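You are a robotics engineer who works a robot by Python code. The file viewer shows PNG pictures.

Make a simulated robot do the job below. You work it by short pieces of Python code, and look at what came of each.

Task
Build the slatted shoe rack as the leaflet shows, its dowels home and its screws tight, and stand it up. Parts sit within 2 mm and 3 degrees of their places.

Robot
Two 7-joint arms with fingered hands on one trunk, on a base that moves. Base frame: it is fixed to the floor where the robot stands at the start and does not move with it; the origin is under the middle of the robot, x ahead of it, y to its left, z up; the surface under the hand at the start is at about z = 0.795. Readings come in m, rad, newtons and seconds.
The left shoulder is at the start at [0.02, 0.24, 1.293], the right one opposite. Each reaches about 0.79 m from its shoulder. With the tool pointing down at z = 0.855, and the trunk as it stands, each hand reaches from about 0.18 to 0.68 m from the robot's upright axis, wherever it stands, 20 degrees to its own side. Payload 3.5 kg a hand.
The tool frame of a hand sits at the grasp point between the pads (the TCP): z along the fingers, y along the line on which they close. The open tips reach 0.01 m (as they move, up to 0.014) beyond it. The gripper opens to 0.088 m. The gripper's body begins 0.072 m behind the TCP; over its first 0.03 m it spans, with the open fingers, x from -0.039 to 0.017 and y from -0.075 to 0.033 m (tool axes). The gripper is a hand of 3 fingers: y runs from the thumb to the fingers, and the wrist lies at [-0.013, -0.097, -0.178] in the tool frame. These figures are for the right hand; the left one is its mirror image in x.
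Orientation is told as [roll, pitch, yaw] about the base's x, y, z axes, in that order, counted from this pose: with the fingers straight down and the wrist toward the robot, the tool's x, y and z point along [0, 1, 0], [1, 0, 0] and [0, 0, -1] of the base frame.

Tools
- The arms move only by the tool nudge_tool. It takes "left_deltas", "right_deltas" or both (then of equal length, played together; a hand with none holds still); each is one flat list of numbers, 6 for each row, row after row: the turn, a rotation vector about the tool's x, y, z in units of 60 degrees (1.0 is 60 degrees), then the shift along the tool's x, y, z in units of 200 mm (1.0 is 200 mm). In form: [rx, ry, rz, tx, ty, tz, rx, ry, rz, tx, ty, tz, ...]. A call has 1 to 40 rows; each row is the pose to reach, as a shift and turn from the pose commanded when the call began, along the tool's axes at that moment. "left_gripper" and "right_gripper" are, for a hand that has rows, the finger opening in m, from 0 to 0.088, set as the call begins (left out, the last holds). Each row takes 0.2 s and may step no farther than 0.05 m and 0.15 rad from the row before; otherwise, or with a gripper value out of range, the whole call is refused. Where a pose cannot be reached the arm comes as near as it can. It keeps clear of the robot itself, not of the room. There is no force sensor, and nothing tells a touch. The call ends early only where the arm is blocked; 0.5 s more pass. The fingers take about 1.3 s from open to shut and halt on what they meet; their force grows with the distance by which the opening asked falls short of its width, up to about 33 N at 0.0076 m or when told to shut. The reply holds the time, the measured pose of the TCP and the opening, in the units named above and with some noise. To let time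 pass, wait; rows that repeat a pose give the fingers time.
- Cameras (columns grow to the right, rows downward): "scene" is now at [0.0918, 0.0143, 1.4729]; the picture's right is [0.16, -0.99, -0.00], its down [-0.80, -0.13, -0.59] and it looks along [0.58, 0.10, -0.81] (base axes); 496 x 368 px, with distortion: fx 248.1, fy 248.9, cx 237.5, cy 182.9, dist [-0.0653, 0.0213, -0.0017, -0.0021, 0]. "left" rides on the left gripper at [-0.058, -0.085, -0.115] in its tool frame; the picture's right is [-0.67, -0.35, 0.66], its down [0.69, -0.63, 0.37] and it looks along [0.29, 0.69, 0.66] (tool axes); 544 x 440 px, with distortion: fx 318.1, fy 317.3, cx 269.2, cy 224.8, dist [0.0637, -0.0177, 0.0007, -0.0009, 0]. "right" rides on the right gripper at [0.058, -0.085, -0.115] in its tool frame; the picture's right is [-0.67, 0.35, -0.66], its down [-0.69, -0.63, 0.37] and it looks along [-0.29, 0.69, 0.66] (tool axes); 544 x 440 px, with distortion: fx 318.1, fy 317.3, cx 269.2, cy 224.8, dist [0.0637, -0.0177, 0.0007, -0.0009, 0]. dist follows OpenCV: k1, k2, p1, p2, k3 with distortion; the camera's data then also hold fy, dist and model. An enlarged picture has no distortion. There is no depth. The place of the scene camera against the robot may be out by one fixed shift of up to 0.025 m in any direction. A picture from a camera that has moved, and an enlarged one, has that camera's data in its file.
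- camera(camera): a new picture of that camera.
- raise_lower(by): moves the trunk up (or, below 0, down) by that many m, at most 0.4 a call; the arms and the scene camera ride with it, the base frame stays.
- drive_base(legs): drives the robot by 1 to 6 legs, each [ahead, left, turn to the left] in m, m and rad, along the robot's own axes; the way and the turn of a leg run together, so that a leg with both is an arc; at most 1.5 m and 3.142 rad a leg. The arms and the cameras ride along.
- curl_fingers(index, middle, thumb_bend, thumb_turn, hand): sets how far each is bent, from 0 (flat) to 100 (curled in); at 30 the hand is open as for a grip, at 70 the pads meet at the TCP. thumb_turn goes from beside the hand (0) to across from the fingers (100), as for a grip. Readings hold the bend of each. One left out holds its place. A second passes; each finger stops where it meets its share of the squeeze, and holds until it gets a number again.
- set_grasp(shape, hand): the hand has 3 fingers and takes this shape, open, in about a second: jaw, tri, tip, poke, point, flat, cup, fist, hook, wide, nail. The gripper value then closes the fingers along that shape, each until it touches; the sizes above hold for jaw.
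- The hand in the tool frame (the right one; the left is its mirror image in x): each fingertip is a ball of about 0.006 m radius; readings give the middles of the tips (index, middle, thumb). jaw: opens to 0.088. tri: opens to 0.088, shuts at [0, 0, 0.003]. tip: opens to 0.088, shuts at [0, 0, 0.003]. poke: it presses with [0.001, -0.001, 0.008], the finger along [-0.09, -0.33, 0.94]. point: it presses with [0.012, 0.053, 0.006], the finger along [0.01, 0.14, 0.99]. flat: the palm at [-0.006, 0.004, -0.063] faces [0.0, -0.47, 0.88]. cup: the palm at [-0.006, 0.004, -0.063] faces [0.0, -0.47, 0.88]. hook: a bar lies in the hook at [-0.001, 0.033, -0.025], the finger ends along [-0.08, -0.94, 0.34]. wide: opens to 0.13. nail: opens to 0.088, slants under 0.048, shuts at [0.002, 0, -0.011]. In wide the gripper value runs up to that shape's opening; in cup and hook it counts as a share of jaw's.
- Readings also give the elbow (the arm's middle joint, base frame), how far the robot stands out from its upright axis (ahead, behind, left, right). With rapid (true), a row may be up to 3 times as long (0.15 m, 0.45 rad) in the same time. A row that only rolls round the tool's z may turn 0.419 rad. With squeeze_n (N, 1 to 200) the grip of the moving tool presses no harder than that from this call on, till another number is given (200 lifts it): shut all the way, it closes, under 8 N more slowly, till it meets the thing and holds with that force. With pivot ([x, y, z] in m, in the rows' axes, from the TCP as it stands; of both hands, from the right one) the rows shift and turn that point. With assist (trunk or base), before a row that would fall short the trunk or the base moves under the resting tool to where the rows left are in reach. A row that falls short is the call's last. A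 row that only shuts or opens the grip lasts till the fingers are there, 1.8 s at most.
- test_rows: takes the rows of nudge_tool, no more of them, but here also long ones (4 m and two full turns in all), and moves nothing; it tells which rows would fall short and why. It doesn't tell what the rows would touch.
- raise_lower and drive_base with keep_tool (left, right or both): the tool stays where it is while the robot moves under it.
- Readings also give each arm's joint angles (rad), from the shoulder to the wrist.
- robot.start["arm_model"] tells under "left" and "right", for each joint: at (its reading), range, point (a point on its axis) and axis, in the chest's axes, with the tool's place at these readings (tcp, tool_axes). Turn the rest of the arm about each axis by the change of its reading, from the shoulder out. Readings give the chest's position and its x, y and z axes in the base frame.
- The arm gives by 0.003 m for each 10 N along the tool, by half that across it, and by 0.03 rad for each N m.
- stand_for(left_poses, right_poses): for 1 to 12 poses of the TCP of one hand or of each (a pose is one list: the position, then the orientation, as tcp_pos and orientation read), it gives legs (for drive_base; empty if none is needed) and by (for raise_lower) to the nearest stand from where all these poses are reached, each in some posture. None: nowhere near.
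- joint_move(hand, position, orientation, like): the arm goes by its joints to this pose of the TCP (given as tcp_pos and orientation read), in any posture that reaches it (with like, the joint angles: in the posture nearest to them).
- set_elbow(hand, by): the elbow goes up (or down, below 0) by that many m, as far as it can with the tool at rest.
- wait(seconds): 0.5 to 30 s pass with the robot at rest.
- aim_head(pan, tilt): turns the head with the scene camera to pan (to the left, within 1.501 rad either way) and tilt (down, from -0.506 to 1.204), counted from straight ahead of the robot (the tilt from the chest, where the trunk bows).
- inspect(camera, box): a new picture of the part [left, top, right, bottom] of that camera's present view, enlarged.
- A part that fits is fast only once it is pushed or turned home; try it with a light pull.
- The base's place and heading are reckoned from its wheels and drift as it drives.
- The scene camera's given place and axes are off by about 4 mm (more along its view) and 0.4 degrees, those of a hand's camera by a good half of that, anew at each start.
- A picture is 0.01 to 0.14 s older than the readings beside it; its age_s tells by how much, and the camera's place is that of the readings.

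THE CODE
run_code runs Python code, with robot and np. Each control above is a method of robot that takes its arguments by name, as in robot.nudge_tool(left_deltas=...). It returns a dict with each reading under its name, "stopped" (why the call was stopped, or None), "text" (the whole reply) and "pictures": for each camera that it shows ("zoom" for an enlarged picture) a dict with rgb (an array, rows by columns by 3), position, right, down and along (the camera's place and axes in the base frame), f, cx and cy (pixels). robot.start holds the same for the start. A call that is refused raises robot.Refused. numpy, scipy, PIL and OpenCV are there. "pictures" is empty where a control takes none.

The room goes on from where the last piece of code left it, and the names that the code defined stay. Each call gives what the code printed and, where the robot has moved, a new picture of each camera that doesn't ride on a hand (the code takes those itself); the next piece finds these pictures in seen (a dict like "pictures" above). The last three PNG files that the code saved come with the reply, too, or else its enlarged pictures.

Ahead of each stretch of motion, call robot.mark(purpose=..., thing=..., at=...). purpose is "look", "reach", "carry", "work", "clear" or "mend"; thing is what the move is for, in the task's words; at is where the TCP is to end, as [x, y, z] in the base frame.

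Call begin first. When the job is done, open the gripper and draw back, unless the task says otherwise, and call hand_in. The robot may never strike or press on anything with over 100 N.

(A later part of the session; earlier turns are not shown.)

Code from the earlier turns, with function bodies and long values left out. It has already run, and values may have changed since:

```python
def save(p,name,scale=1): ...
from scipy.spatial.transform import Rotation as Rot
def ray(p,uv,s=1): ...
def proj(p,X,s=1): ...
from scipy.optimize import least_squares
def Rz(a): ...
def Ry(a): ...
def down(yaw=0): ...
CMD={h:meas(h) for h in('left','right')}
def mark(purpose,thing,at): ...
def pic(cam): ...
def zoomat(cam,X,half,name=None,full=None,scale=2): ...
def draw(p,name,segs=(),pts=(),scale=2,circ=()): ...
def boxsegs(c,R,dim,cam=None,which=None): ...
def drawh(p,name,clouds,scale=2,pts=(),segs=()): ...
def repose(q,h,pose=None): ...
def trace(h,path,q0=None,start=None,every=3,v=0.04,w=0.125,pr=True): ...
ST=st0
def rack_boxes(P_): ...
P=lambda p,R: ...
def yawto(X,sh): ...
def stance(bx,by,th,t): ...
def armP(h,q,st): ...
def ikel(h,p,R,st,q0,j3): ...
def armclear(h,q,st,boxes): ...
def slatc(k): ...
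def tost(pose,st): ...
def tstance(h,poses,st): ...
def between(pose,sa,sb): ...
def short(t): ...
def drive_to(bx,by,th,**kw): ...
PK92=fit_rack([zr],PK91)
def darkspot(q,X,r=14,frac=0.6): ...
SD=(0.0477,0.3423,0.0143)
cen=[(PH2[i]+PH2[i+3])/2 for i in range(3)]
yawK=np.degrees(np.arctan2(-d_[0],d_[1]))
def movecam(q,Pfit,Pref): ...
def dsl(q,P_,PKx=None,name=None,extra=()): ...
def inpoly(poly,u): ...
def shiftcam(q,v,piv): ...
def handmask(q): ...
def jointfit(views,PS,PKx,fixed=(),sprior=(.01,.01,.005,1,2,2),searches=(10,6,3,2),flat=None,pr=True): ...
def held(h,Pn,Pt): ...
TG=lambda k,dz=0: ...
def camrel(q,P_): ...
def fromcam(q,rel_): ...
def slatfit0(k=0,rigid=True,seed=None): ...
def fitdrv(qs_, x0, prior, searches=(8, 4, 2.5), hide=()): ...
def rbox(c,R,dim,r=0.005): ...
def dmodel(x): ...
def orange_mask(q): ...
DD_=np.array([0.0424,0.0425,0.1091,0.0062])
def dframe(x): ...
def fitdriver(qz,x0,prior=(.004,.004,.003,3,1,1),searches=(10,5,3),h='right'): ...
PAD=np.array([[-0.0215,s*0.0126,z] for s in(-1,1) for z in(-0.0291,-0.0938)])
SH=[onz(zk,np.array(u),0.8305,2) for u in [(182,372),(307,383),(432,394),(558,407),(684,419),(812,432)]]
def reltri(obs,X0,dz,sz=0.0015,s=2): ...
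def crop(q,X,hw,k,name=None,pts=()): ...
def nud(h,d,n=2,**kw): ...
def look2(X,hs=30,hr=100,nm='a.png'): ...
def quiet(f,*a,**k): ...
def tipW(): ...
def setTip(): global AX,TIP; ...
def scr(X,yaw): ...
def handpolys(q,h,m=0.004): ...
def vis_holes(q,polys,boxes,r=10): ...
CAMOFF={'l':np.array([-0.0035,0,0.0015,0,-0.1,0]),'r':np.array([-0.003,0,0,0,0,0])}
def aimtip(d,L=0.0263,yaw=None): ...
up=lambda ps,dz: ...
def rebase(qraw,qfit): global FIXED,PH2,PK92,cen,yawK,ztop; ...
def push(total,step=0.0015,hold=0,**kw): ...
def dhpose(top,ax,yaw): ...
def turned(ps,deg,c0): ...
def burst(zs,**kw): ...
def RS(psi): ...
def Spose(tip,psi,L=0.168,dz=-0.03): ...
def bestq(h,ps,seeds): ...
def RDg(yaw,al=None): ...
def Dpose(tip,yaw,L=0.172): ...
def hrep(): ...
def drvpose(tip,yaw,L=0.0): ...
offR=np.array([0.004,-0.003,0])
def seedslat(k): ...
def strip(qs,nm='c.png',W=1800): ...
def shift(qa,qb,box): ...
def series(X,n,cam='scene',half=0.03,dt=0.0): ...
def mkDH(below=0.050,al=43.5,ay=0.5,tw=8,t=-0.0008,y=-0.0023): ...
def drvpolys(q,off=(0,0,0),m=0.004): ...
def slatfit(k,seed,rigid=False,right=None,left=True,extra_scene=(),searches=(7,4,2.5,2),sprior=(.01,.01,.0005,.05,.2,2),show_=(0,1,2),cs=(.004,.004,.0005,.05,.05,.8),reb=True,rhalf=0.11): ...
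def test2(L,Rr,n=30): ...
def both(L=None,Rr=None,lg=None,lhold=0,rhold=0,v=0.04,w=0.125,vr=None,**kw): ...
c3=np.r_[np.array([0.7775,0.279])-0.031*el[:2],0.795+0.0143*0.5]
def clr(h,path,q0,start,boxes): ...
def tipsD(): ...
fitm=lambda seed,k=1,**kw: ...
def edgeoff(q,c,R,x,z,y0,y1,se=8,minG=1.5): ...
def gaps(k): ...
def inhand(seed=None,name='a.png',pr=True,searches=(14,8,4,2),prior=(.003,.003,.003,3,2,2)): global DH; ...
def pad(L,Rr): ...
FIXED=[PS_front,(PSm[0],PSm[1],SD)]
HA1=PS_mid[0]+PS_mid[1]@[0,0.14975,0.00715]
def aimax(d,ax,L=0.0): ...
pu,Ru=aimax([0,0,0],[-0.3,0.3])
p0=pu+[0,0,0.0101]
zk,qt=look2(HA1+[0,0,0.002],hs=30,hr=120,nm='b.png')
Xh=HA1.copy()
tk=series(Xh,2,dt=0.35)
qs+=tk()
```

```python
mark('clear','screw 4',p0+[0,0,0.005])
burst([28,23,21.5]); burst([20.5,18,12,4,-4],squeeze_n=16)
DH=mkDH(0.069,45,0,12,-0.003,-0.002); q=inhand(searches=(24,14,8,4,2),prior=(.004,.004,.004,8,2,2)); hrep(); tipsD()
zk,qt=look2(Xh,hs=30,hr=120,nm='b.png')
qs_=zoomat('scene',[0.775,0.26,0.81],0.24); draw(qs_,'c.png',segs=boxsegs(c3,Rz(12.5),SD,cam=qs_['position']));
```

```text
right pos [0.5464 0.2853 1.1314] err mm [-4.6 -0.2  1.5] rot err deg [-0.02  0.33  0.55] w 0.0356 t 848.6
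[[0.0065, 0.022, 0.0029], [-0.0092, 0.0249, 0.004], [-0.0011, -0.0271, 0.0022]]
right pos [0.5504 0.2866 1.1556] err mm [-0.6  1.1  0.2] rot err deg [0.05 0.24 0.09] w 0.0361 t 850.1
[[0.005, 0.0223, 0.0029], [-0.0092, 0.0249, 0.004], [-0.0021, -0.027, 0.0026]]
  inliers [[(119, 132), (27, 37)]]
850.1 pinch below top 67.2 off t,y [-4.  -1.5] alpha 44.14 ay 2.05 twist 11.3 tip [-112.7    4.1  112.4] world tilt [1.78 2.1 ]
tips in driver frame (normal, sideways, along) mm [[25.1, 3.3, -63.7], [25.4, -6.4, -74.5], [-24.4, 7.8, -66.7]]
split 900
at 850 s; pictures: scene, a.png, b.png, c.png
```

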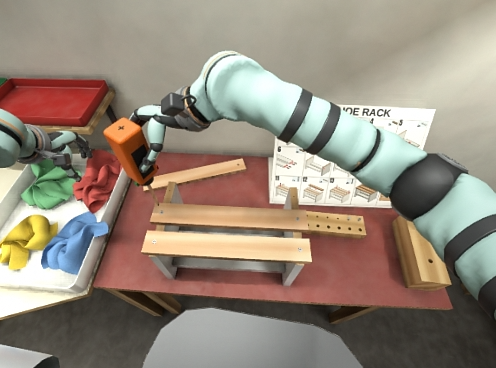

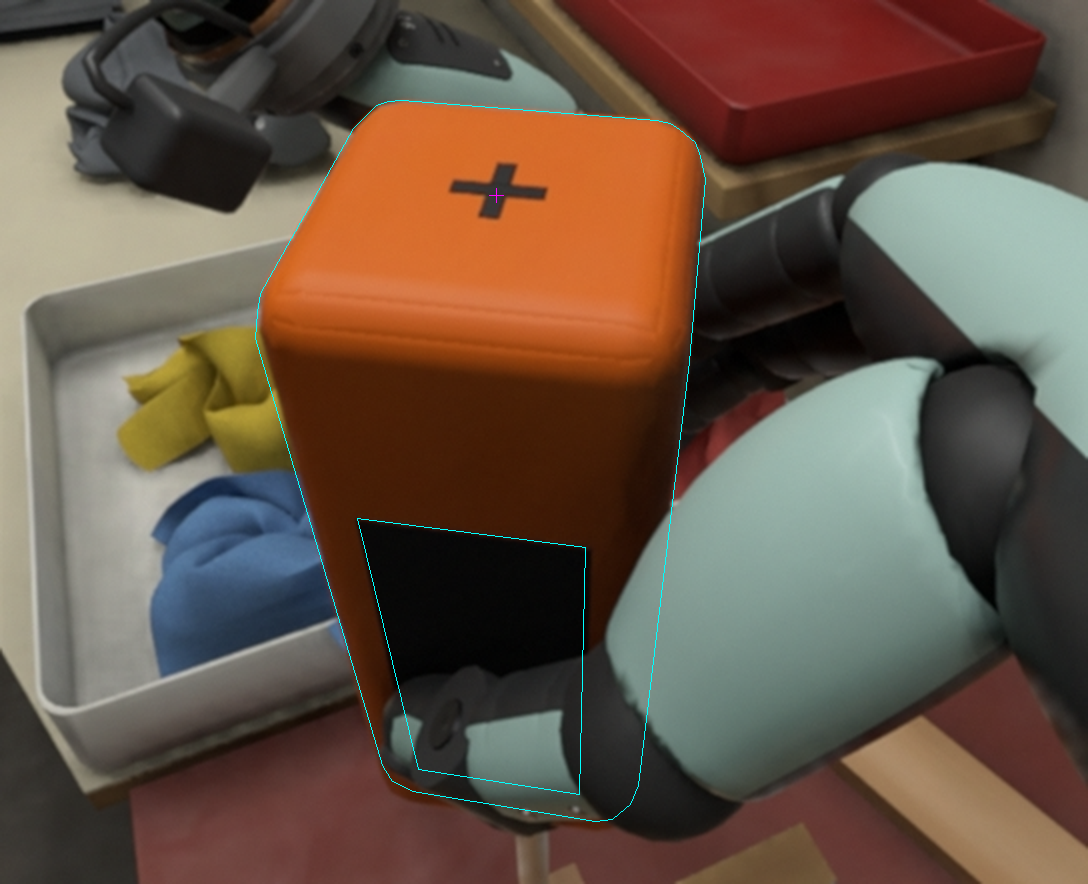

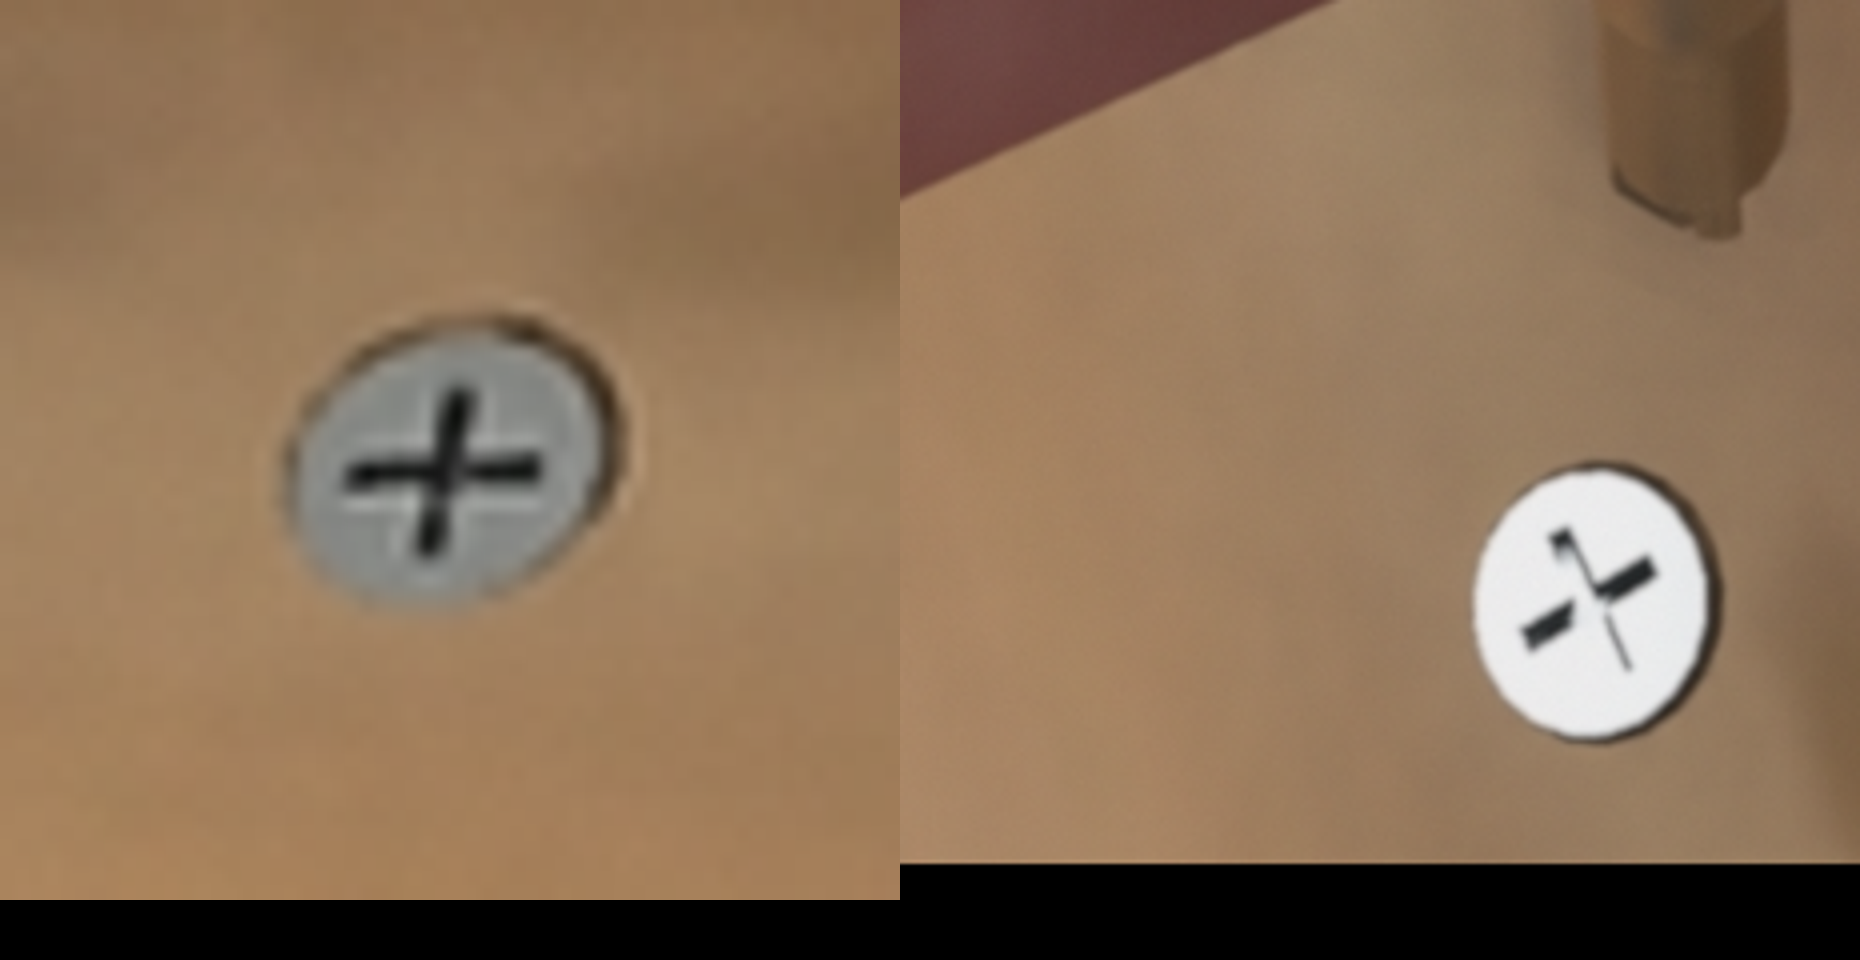

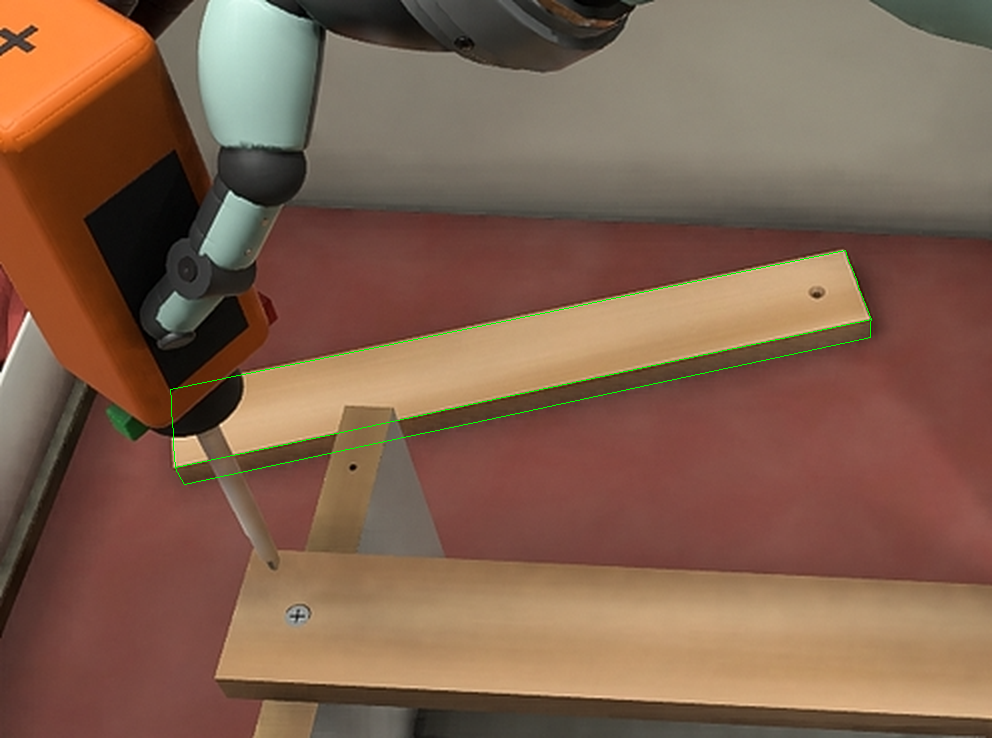

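```python
import inspect as _i
r=robot.camera(camera="scene")
print(r['text'][:1500])
from PIL import Image
Image.fromarray(r['pictures']['scene']['rgb']).resize((1488,1104),Image.BICUBIC).save('s0.png')
```

```text
taken
at 850 s; pictures: s0.png
```

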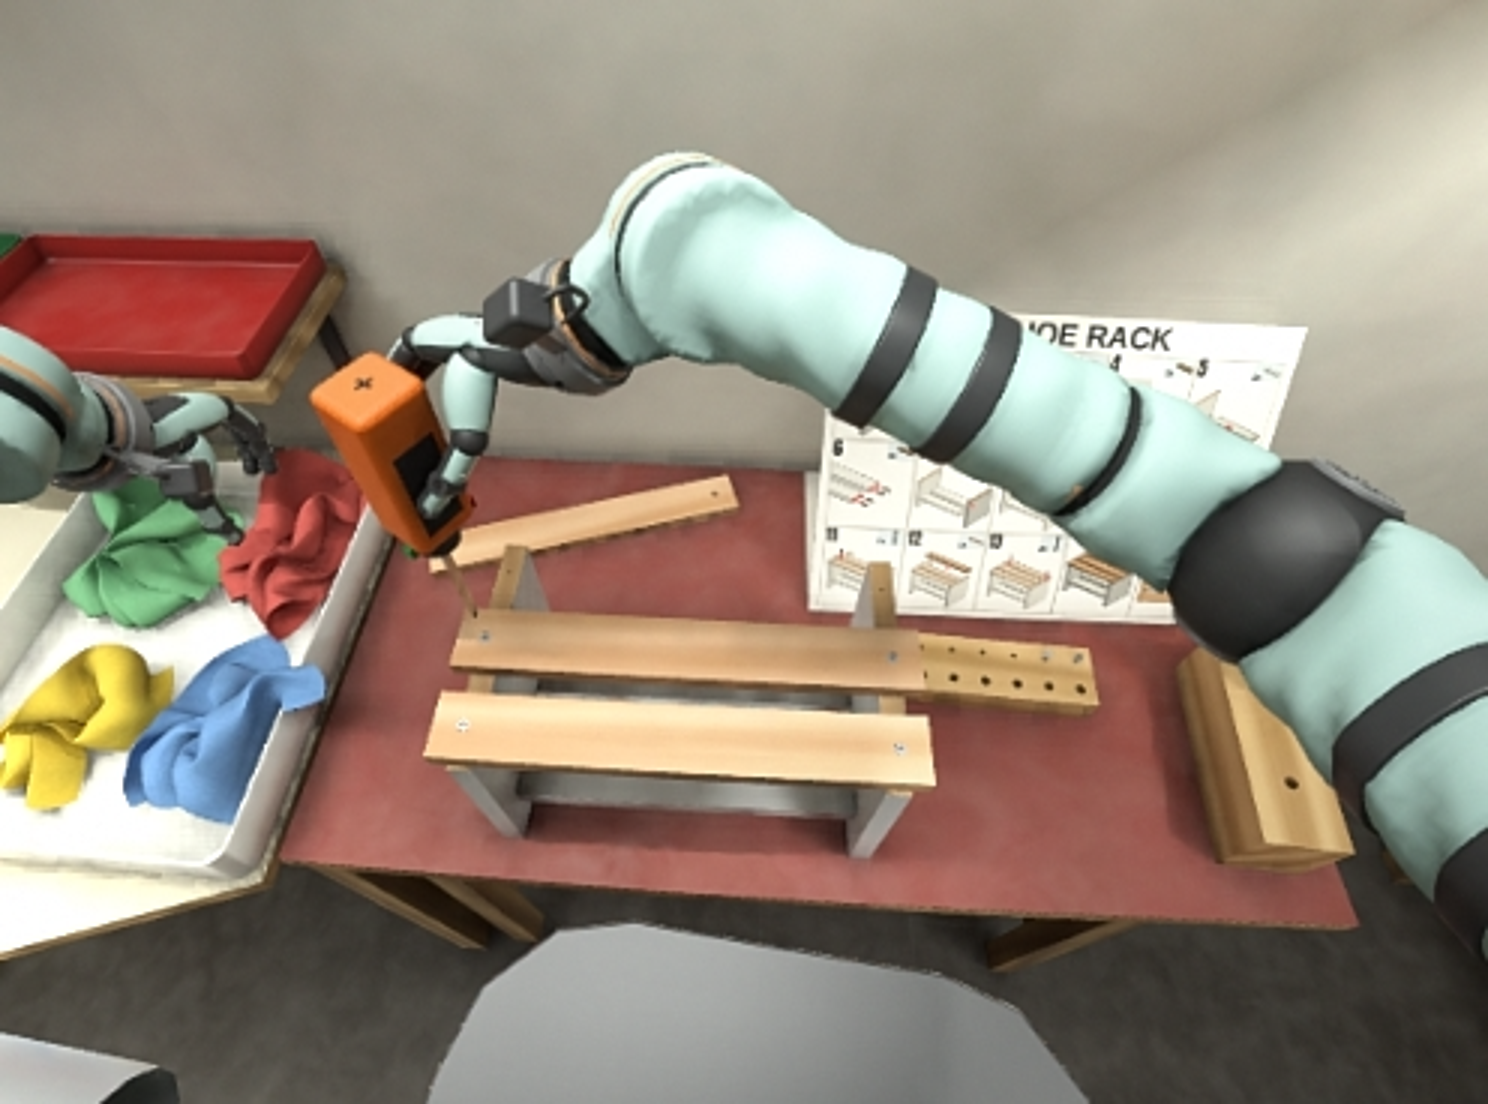

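```python
offB=np.array([0.0034,-0.0018,-0.0021]); el=np.array([-0.217,0.976,0])
Rg=Rz(12.5)@Ry(4)@down(0)
g=np.r_[c3[:2],0.806]+np.array([0.001,0,0])-0.008*el
Rp=[drvpose((0.53,0.22,1.015),39),drvpose((0.565,-0.03,1.01),30),drvpose(SH[4]+offB+[0,0.004,0.11],22),drvpose(SH[4]+offB+[0,0,0.010],20)]
Lp=[((0.72,0.33,1.02),Rg),(g+[0,0,0.13],Rg),(g+[0,0,0.04],Rg)]
print(g, tipW())
qR,_=trace('right',Rp); qL,_=trace('left',Lp)
print(test2(Lp,Rp))
```

```text
[0.787  0.2409 0.806 ] [0.5564 0.2883 0.9963]
0 [0.547 0.273 1.159] [ 1.23  0.17 -0.94  1.53  1.68 -1.1   1.05] elbow [ 0.44 -0.14  1.2 ] 
3 [0.537 0.169 1.173] [ 1.15  0.47 -0.88  1.8   1.81 -1.19  1.11] elbow [ 0.41 -0.23  1.2 ] 
6 [0.554 0.049 1.171] [ 1.01  0.74 -0.74  1.86  2.02 -1.25  0.94] elbow [ 0.36 -0.31  1.2 ] 
9 [ 0.57  -0.07   1.151] [ 0.84  0.93 -0.6   1.76  2.22 -1.33  0.69] elbow [ 0.3  -0.36  1.2 ] 
12 [ 0.584 -0.181  1.104] [ 0.7   1.   -0.5   1.51  2.36 -1.42  0.41] elbow [ 0.27 -0.37  1.19] 
15 [ 0.587 -0.206  1.008] [ 0.59  0.88 -0.49  1.33  2.28 -1.38  0.18] elbow [ 0.26 -0.35  1.15] 
16 [ 0.587 -0.207  0.998] [ 0.58  0.87 -0.49  1.3   2.27 -1.37  0.16] elbow [ 0.26 -0.35  1.14] 
max joint step 0.12
0 [0.638 0.44  1.047] [ 0.55  1.77 -0.89  2.19  1.1  -0.96  1.53] elbow [0.35 0.63 1.35] 
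3 [0.698 0.36  1.027] [ 0.77  1.32 -0.92  1.98  1.22 -1.46  1.74] elbow [0.44 0.58 1.26] 
6 [0.758 0.28  0.973] [ 0.9   0.93 -1.01  1.59  1.12 -1.52  1.77] elbow [0.5 0.5 1.2] 
9 [0.787 0.241 0.879] [ 0.9   0.65 -1.09  1.17  0.92 -1.26  1.65] elbow [0.5  0.42 1.15] 
11 [0.787 0.241 0.846] [ 0.88  0.59 -1.12  1.04  0.85 -1.16  1.62] elbow [0.5  0.41 1.14] 
max joint step 0.2
every row is in reach
left fingertips at the last pose, as now bent (base frame): [[0.818, 0.243, 0.841], [0.816, 0.257, 0.842], [0.755, 0.234, 0.848]]
right fingertips at the last pose, as now bent (base frame): [[0.606, -0.193, 0.998], [0.612, -0.201, 0.987], [0.562, -0.215, 0.996]]
at 850 s; pictures: scene
```

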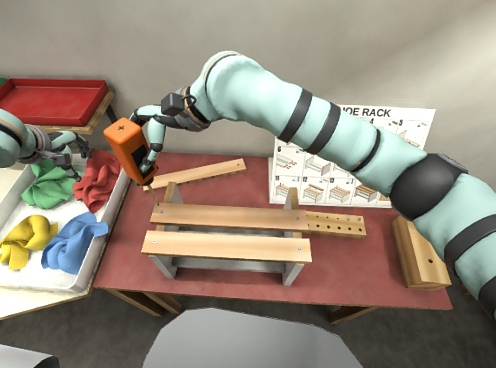

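```python
BXs=rack_boxes(PK92)+FIXED
print(clr('left',Lp+[(g,Rg)],ST['left_joint angles'],CMD['left'],BXs))
qg=clr('left',Lp+[(g,Rg)],ST['left_joint angles'],CMD['left'],BXs)[0]
Rh=Rz(yawK)@Ry(4)@down(0)
elK=Rz(yawK)@[0,1,0]
hov=np.r_[cen[2][:2]+[0.0045,0],0.989]-0.008*elK
Lc=[(g+[0,0,0.07],Rg),((0.755,0.235,1.012),Rz(10)@Ry(4)@down(0)),((0.66,0.155,1.018),Rz(-3)@Ry(4)@down(0)),(hov,Rh)]
print(clr('left',Lc,qg,(g,Rg),BXs))
```

```text
(array([ 0.8732,  0.4964, -1.1627,  0.8502,  0.7986, -1.0006,  1.5697]), np.float64(17.0), np.float64(27.0), np.float64(0.0))
(array([ 0.955 ,  0.7072, -1.1662,  2.0383,  1.1806, -1.9479,  2.1594]), np.float64(21.0), np.float64(6.0), np.float64(0.0001))
at 850 s; pictures: none, as the robot has not moved
```

```python
mark('reach','rear slat (left hand) and screw 5 (driver in the right hand)',g+[0,0,0.04])
both(Lp,Rp,lg=0.068,lhold=6,vr=0.034)
zk,qt=look2(SH[4]+[0,0,0.003])
q=pic('left'); q=repose(q,'left') if 'repose' in globals() else q
save(q,'b.png',2)
```

```text
left pos [0.7874 0.2407 0.8477] err mm [ 0.4 -0.2  1.7] rot err deg [0.14 0.16 0.04] w 0.0679 t 855.2
right pos [ 0.5885 -0.2058  0.9965] err mm [ 1.3  0.8 -1.1] rot err deg [-0.03  0.19  0.28] w 0.0356 t 855.2
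split 900
at 855 s; pictures: scene, a.png, b.png
```

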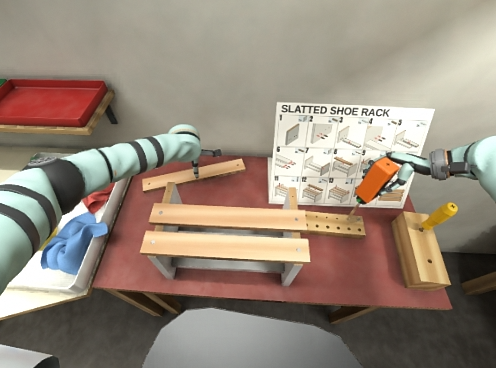

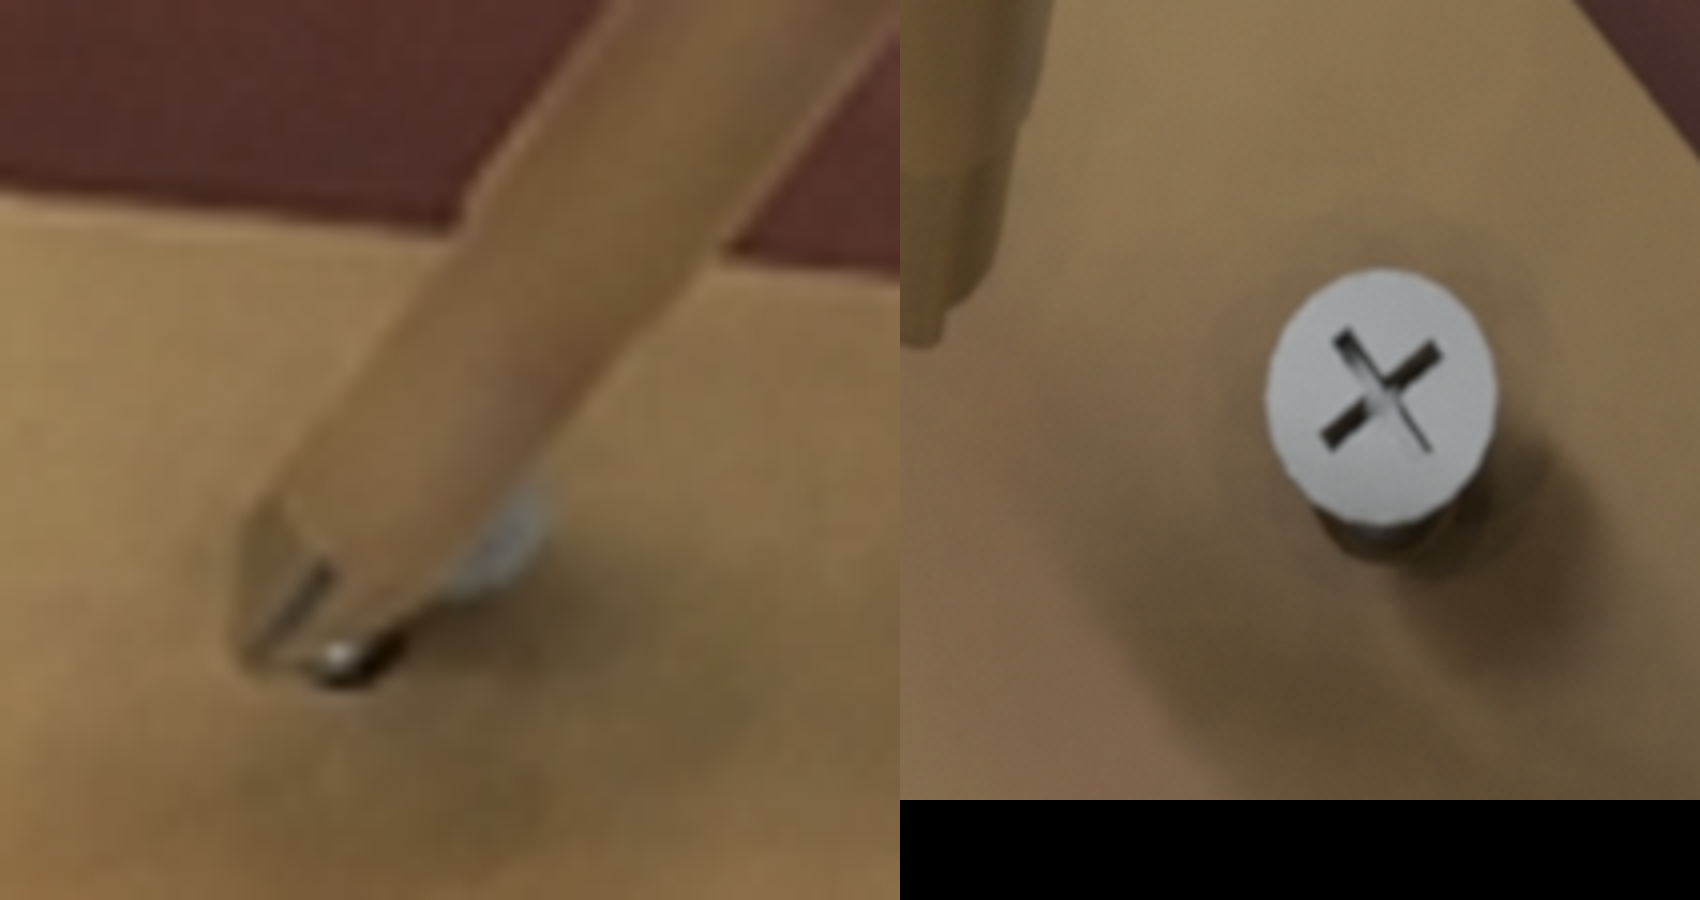

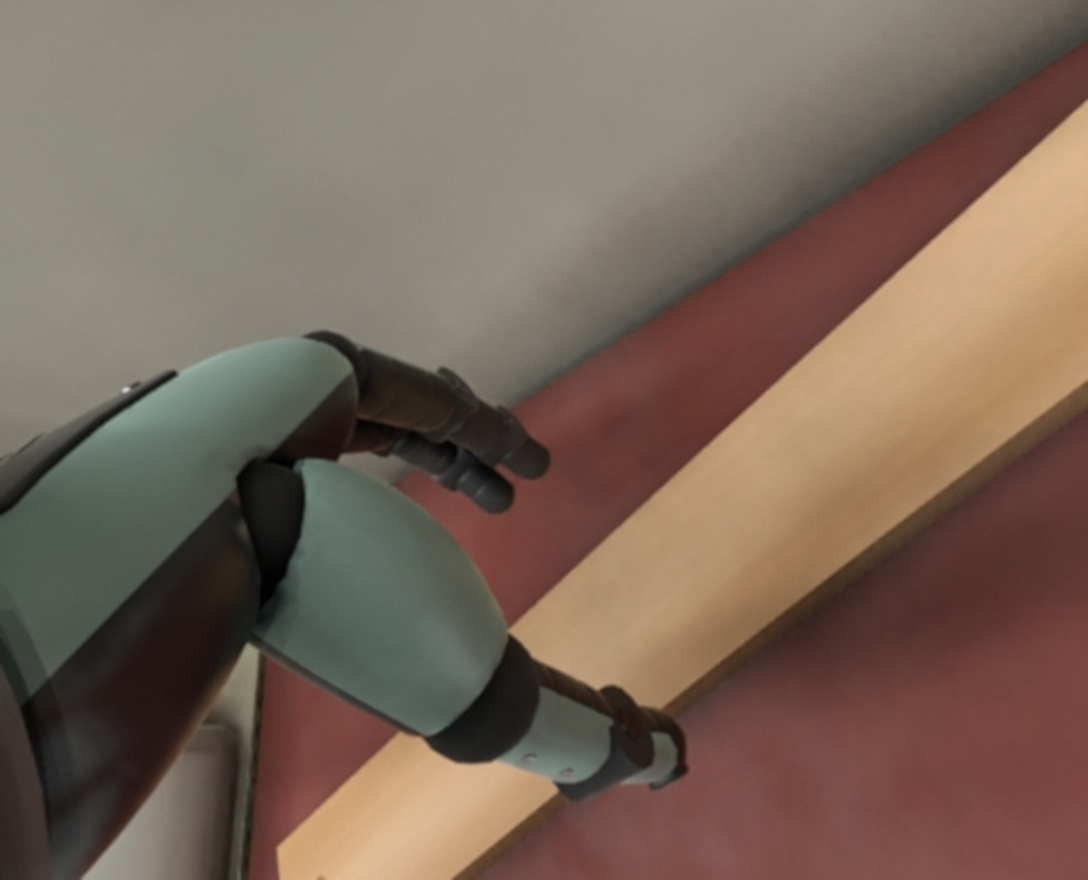

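```python
hrep(); DHold=DH
qi=inhand(); hrep()
print(ST['right_fingertips'])
zk,qt=look2(SH[4]+[-0.004,0.004,0.003],hs=45,hr=150,nm='b.png')
```

```text
855.2 pinch below top 67.2 off t,y [-4.  -1.5] alpha 44.14 ay 2.05 twist 11.3 tip [-112.7    4.1  112.4] world tilt [0. 0.]
  inliers [[(76, 84), (32, 41)]]
855.2 pinch below top 64.9 off t,y [-0.5  4.2] alpha 36.86 ay 7.05 twist 9.3 tip [-95.5  23.7 128.2] world tilt [2.26 8.49]
[[0.005, 0.0233, 0.0032], [-0.0097, 0.0253, 0.0042], [-0.002, -0.0258, 0.002]]
split 900
at 855 s; pictures: a.png, b.png
```

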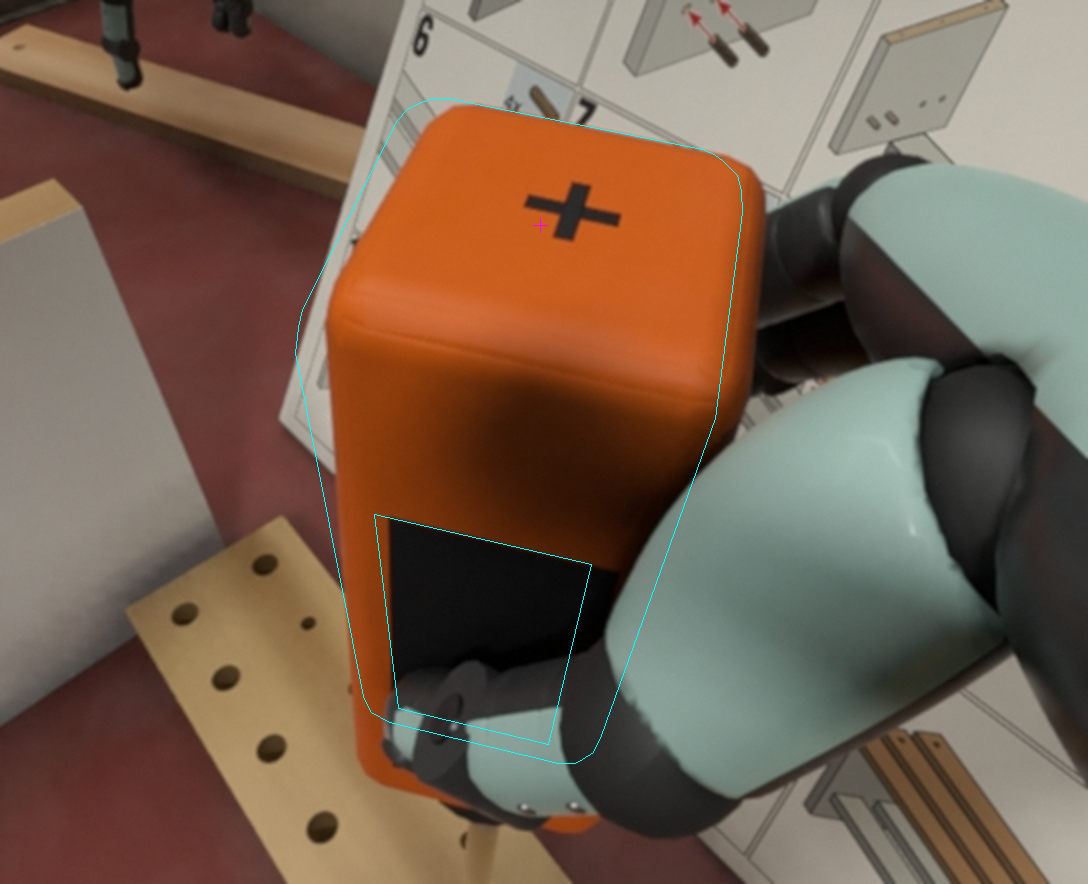

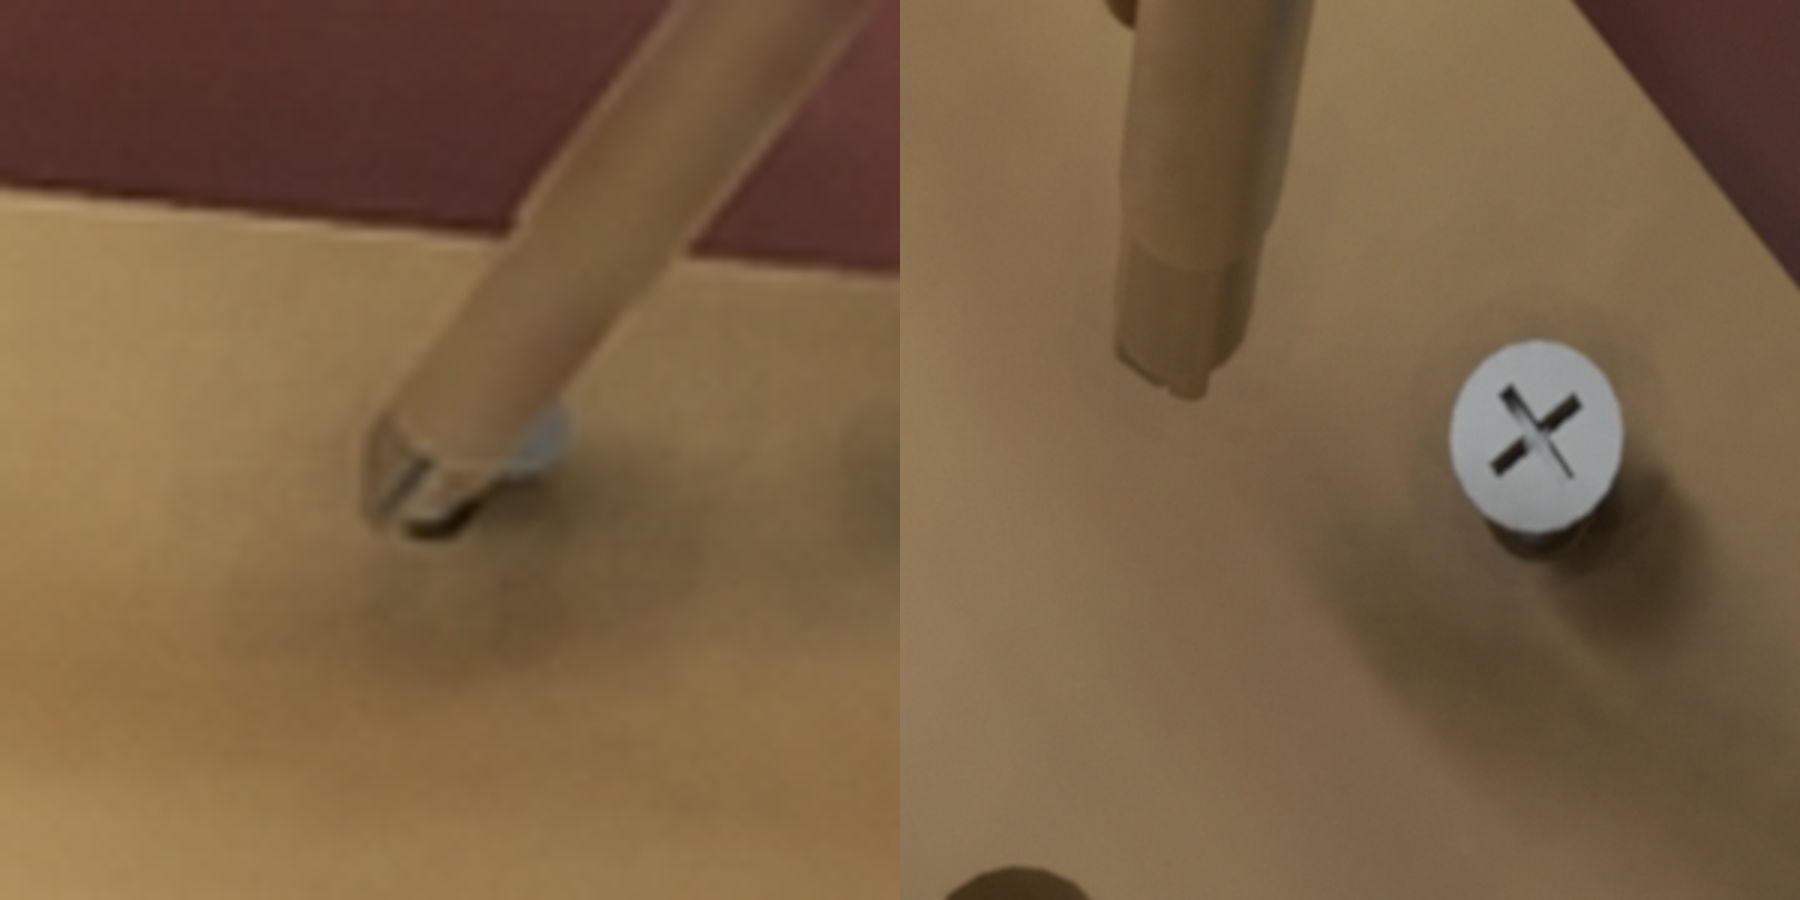

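```python
d=reltri([(zk,(520,438),(410,505),8),(qt,(1537-900,433),(1180-900,372),6)],SH[4],0.009,0.004,s=1)
for sd in [mkDH(0.067,44,-3,11),mkDH(0.068,46,-4,13),mkDH(0.070,42,-4,12)]:
    qi=inhand(seed=sd,searches=(20,12,6,3)); hrep()
print(offR, CAMOFF)
```

```text
delta mm [-9.94 11.78 10.25] res [ 1.6  3.4  0.8 -2.2  0.3]
  inliers [[(62, 87), (32, 43)]]
855.2 pinch below top 65.1 off t,y [-1.2  3.5] alpha 37.59 ay 6.19 twist 8.7 tip [-97.8  20.6 126.7] world tilt [1.69 7.52]
  inliers [[(111, 136), (22, 22)]]
855.2 pinch below top 64.4 off t,y [-4.4 -0.8] alpha 39.83 ay -2.97 twist 6.2 tip [-106.1   -9.1  122.1] world tilt [-6.18  2.32]
  inliers [[(109, 141), (20, 21)]]
855.2 pinch below top 65.0 off t,y [-5.  -1.7] alpha 39.79 ay -2.90 twist 5.6 tip [-106.1   -9.7  121.4] world tilt [-6.12  2.39]
[ 0.004 -0.003  0.   ] {'l': array([-0.004,  0.   ,  0.001,  0.   ,  0.   , -0.1  ]), 'r': array([-0.0055,  0.007 ,  0.    , -0.4   ,  0.2   , -0.2   ])}
at 855 s; pictures: a.png
```

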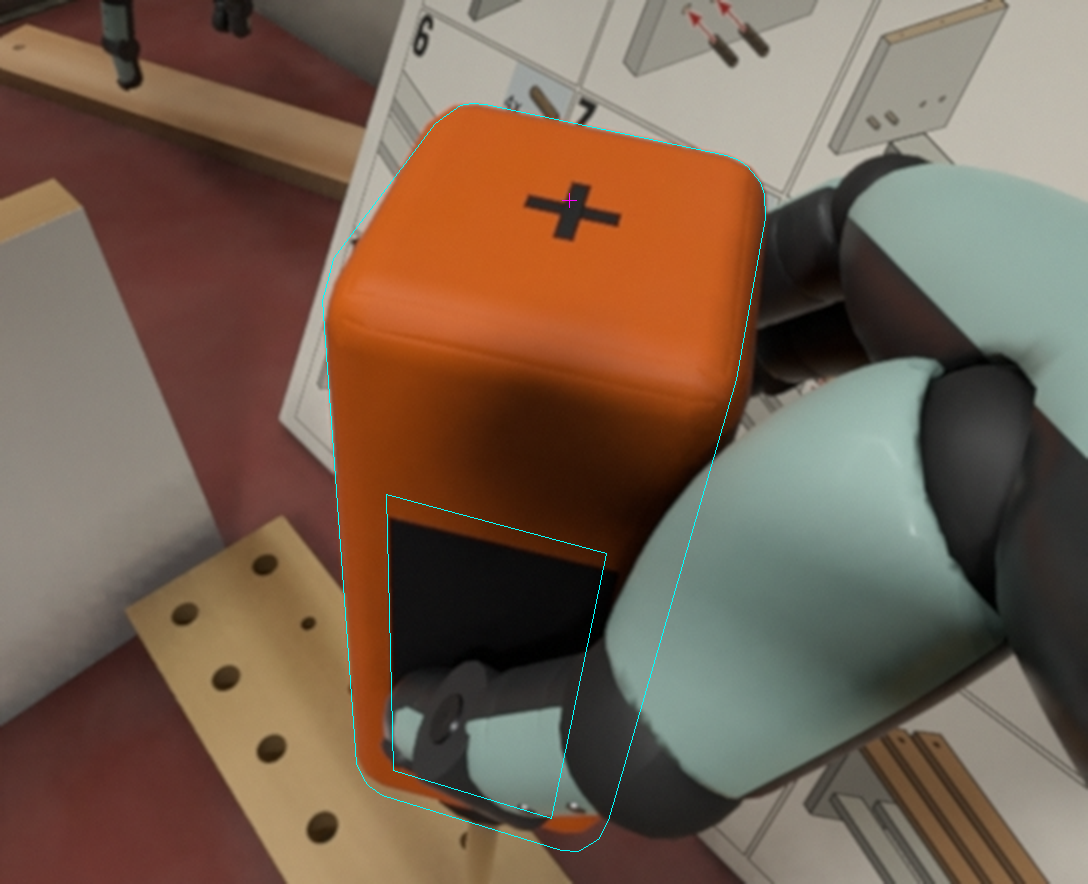

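```python
print(PAD, DD_, qi['rgb'].shape)
p,R=CMD['right']
def ptfit(qi,qt,cross,padL,padR,tip,seed):
    x0=np.r_[p+R@seed[0],Rot.from_matrix(R@seed[1]).as_euler('ZYX',degrees=True)]
    c_,R_=dframe(x0); uv=proj(qi,c_+PAD@R_.T,2); iL=np.argmin(np.linalg.norm(uv-padL,axis=1)); iR=np.argmin(np.linalg.norm(uv-padR,axis=1))
    def f(x):
        c_,R_=dframe(x); uv=proj(qi,c_+PAD@R_.T,2)
        return np.r_[(proj(qi,c_,2)[0]-cross)/1.5,(uv[iL]-padL)/1.5,(uv[iR]-padR)/4,(proj(qt,c_-R_[:,2]*0.2235,1)[0]-tip)/10,(x-x0)/[.01,.01,.01,10,10,10]]
    r=least_squares(f,x0,x_scale=[.001]*3+[1]*3); print(np.round(r.fun,1)); c_,R_=dframe(r.x)
    drawh(qi,'a.png',[dmodel(np.r_[r.x,DD_]),c_+PAD@R_.T],pts=[c_]); return (R.T@(c_-p),R.T@R_)
DH=ptfit(qi,qt,np.array([572,212.]),np.array([390,519.]),np.array([620,572.]),np.array([280,372.]),mkDH(0.067,44,-3,11)); hrep()
```

```text
[[-0.0215 -0.0126 -0.0291]
 [-0.0215 -0.0126 -0.0938]
 [-0.0215  0.0126 -0.0291]
 [-0.0215  0.0126 -0.0938]] [0.0424 0.0425 0.1091 0.0062] (442, 544, 3)
[-0.  -0.1  0.2  0.  -0.4  0.1 -0.   0.  -0.  -1.2 -0.1 -0.2 -0.4  0.5]
855.2 pinch below top 67.1 off t,y [-4.8 -2.6] alpha 38.09 ay 0.23 twist 8.9 tip [-101.3   -2.   123.1] world tilt [-3.76  5.05]
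at 855 s; pictures: a.png
```

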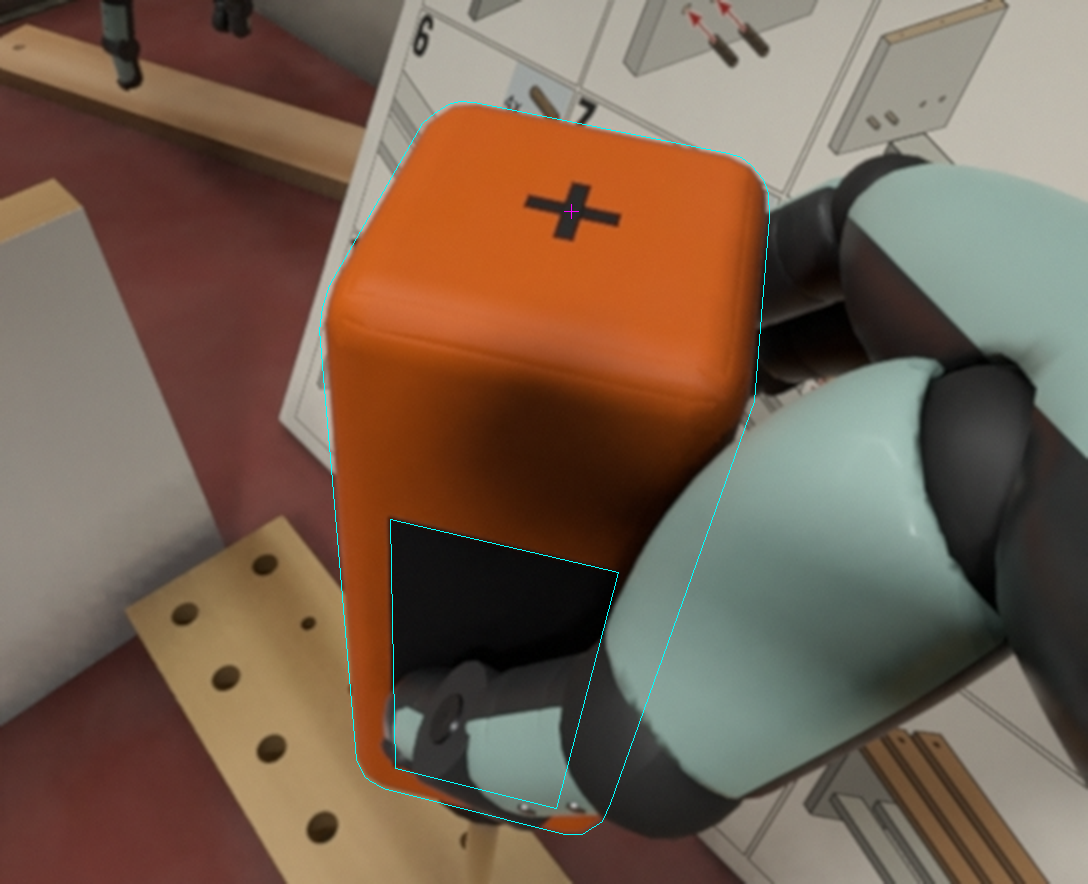

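```python
P3=(c3,Rz(12.5))
q=pic('left'); q=shiftcam(q,CAMOFF['l'],q['position'])
tl=np.array(ST['left_fingertips']); pl,Rl=CMD['left']; tw=pl+tl@Rl.T; print(tw, (tw-c3)@Rz(12.5))
dsl(q,P3,name='a.png')
qs=zoomat('scene',c3+[0,0,0.02],0.2); dsl(qs,P3,name='b.png')
```

```text
[[0.8258 0.2442 0.8385]
 [0.8237 0.2595 0.8407]
 [0.7465 0.2319 0.8469]] [[ 0.0397 -0.0134  0.0363]
 [ 0.0409  0.002   0.0386]
 [-0.0405 -0.0083  0.0447]]
at 855 s; pictures: a.png, b.png
```

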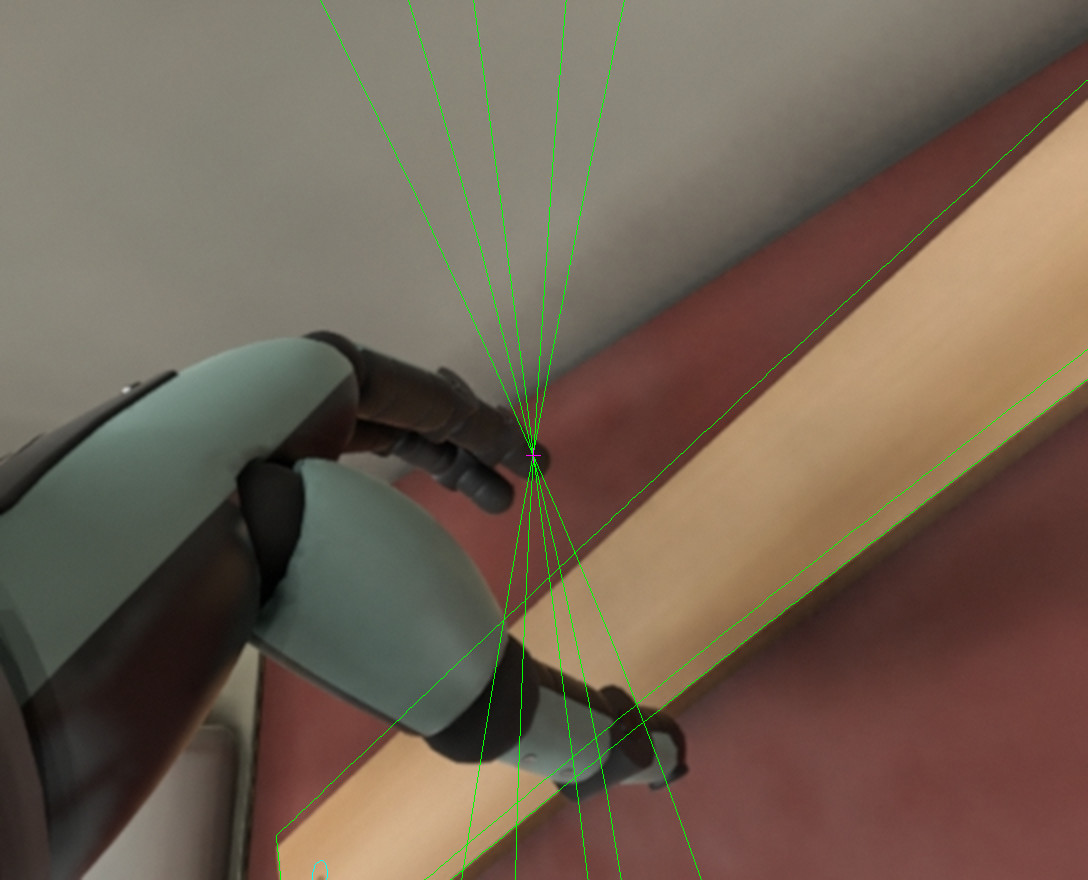

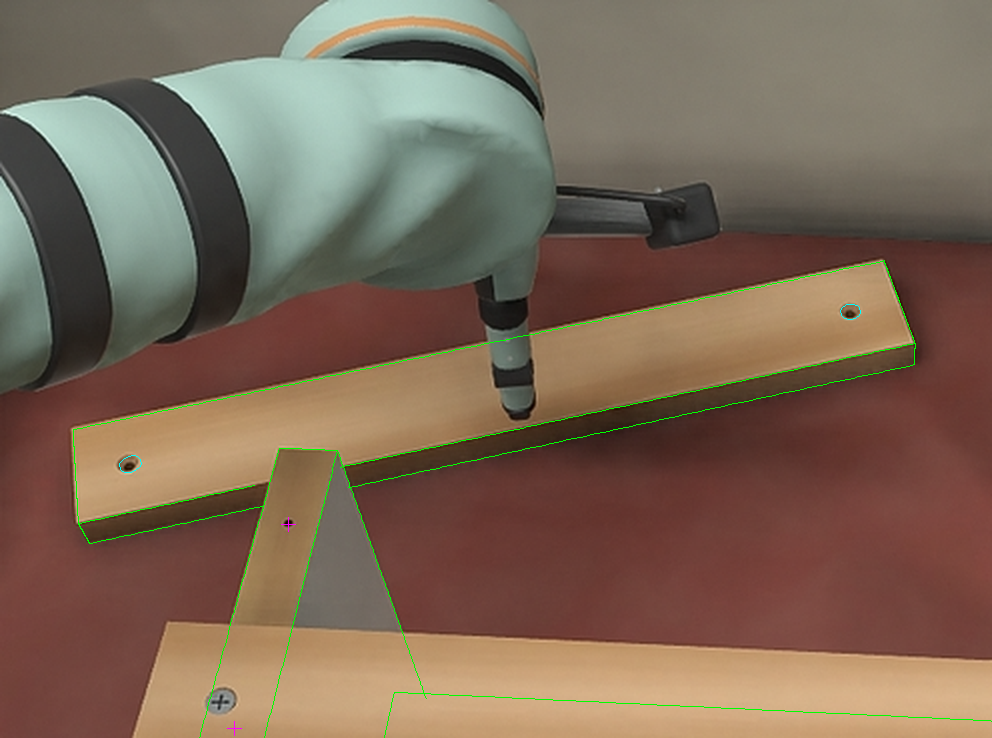

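```python
q=repose(pic('left'),'left'); save(q,'a.png',2)
pts={'far_top':[(1087,100),(800,365),(560,583)],'near_top':[(1087,381),(830,586)],'near_bot':[(1087,414),(830,612)]}
dsl(q,P3,name='a.png')
for dz in (0,-0.003,0.003):
    out=[]
    for k,zz in (('far_top',0.00715),('near_top',0.00715),('near_bot',-0.00715)):
        for u in pts[k]:
            o,dr=ray(q,np.array(u,float),2); X=o+dr*((c3[2]+zz+dz-o[2])/dr[2]); out.append((k,np.round(((X-c3)@Rz(12.5))[:2]*1000,1)))
    print(dz,out)
```

```text
0 [('far_top', array([  25.6, -158.7])), ('far_top', array([ 24.3, -78.1])), ('far_top', array([24.5, 15.4])), ('near_top', array([ -22.7, -110.1])), ('near_top', array([-24.5, -45.9])), ('near_bot', array([ -23.5, -108.7])), ('near_bot', array([-24.8, -40. ]))]
-0.003 [('far_top', array([  27.5, -160.5])), ('far_top', array([ 26.1, -78.4])), ('far_top', array([26.4, 16.9])), ('near_top', array([ -21.8, -110.9])), ('near_top', array([-23.6, -45.5])), ('near_bot', array([ -22.6, -109.5])), ('near_bot', array([-24. , -39.5]))]
0.003 [('far_top', array([  23.7, -156.9])), ('far_top', array([ 22.4, -77.8])), ('far_top', array([22.6, 13.8])), ('near_top', array([ -23.7, -109.2])), ('near_top', array([-25.4, -46.2])), ('near_bot', array([ -24.4, -107.9])), ('near_bot', array([-25.7, -40.4]))]
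at 855 s; pictures: a.png
```

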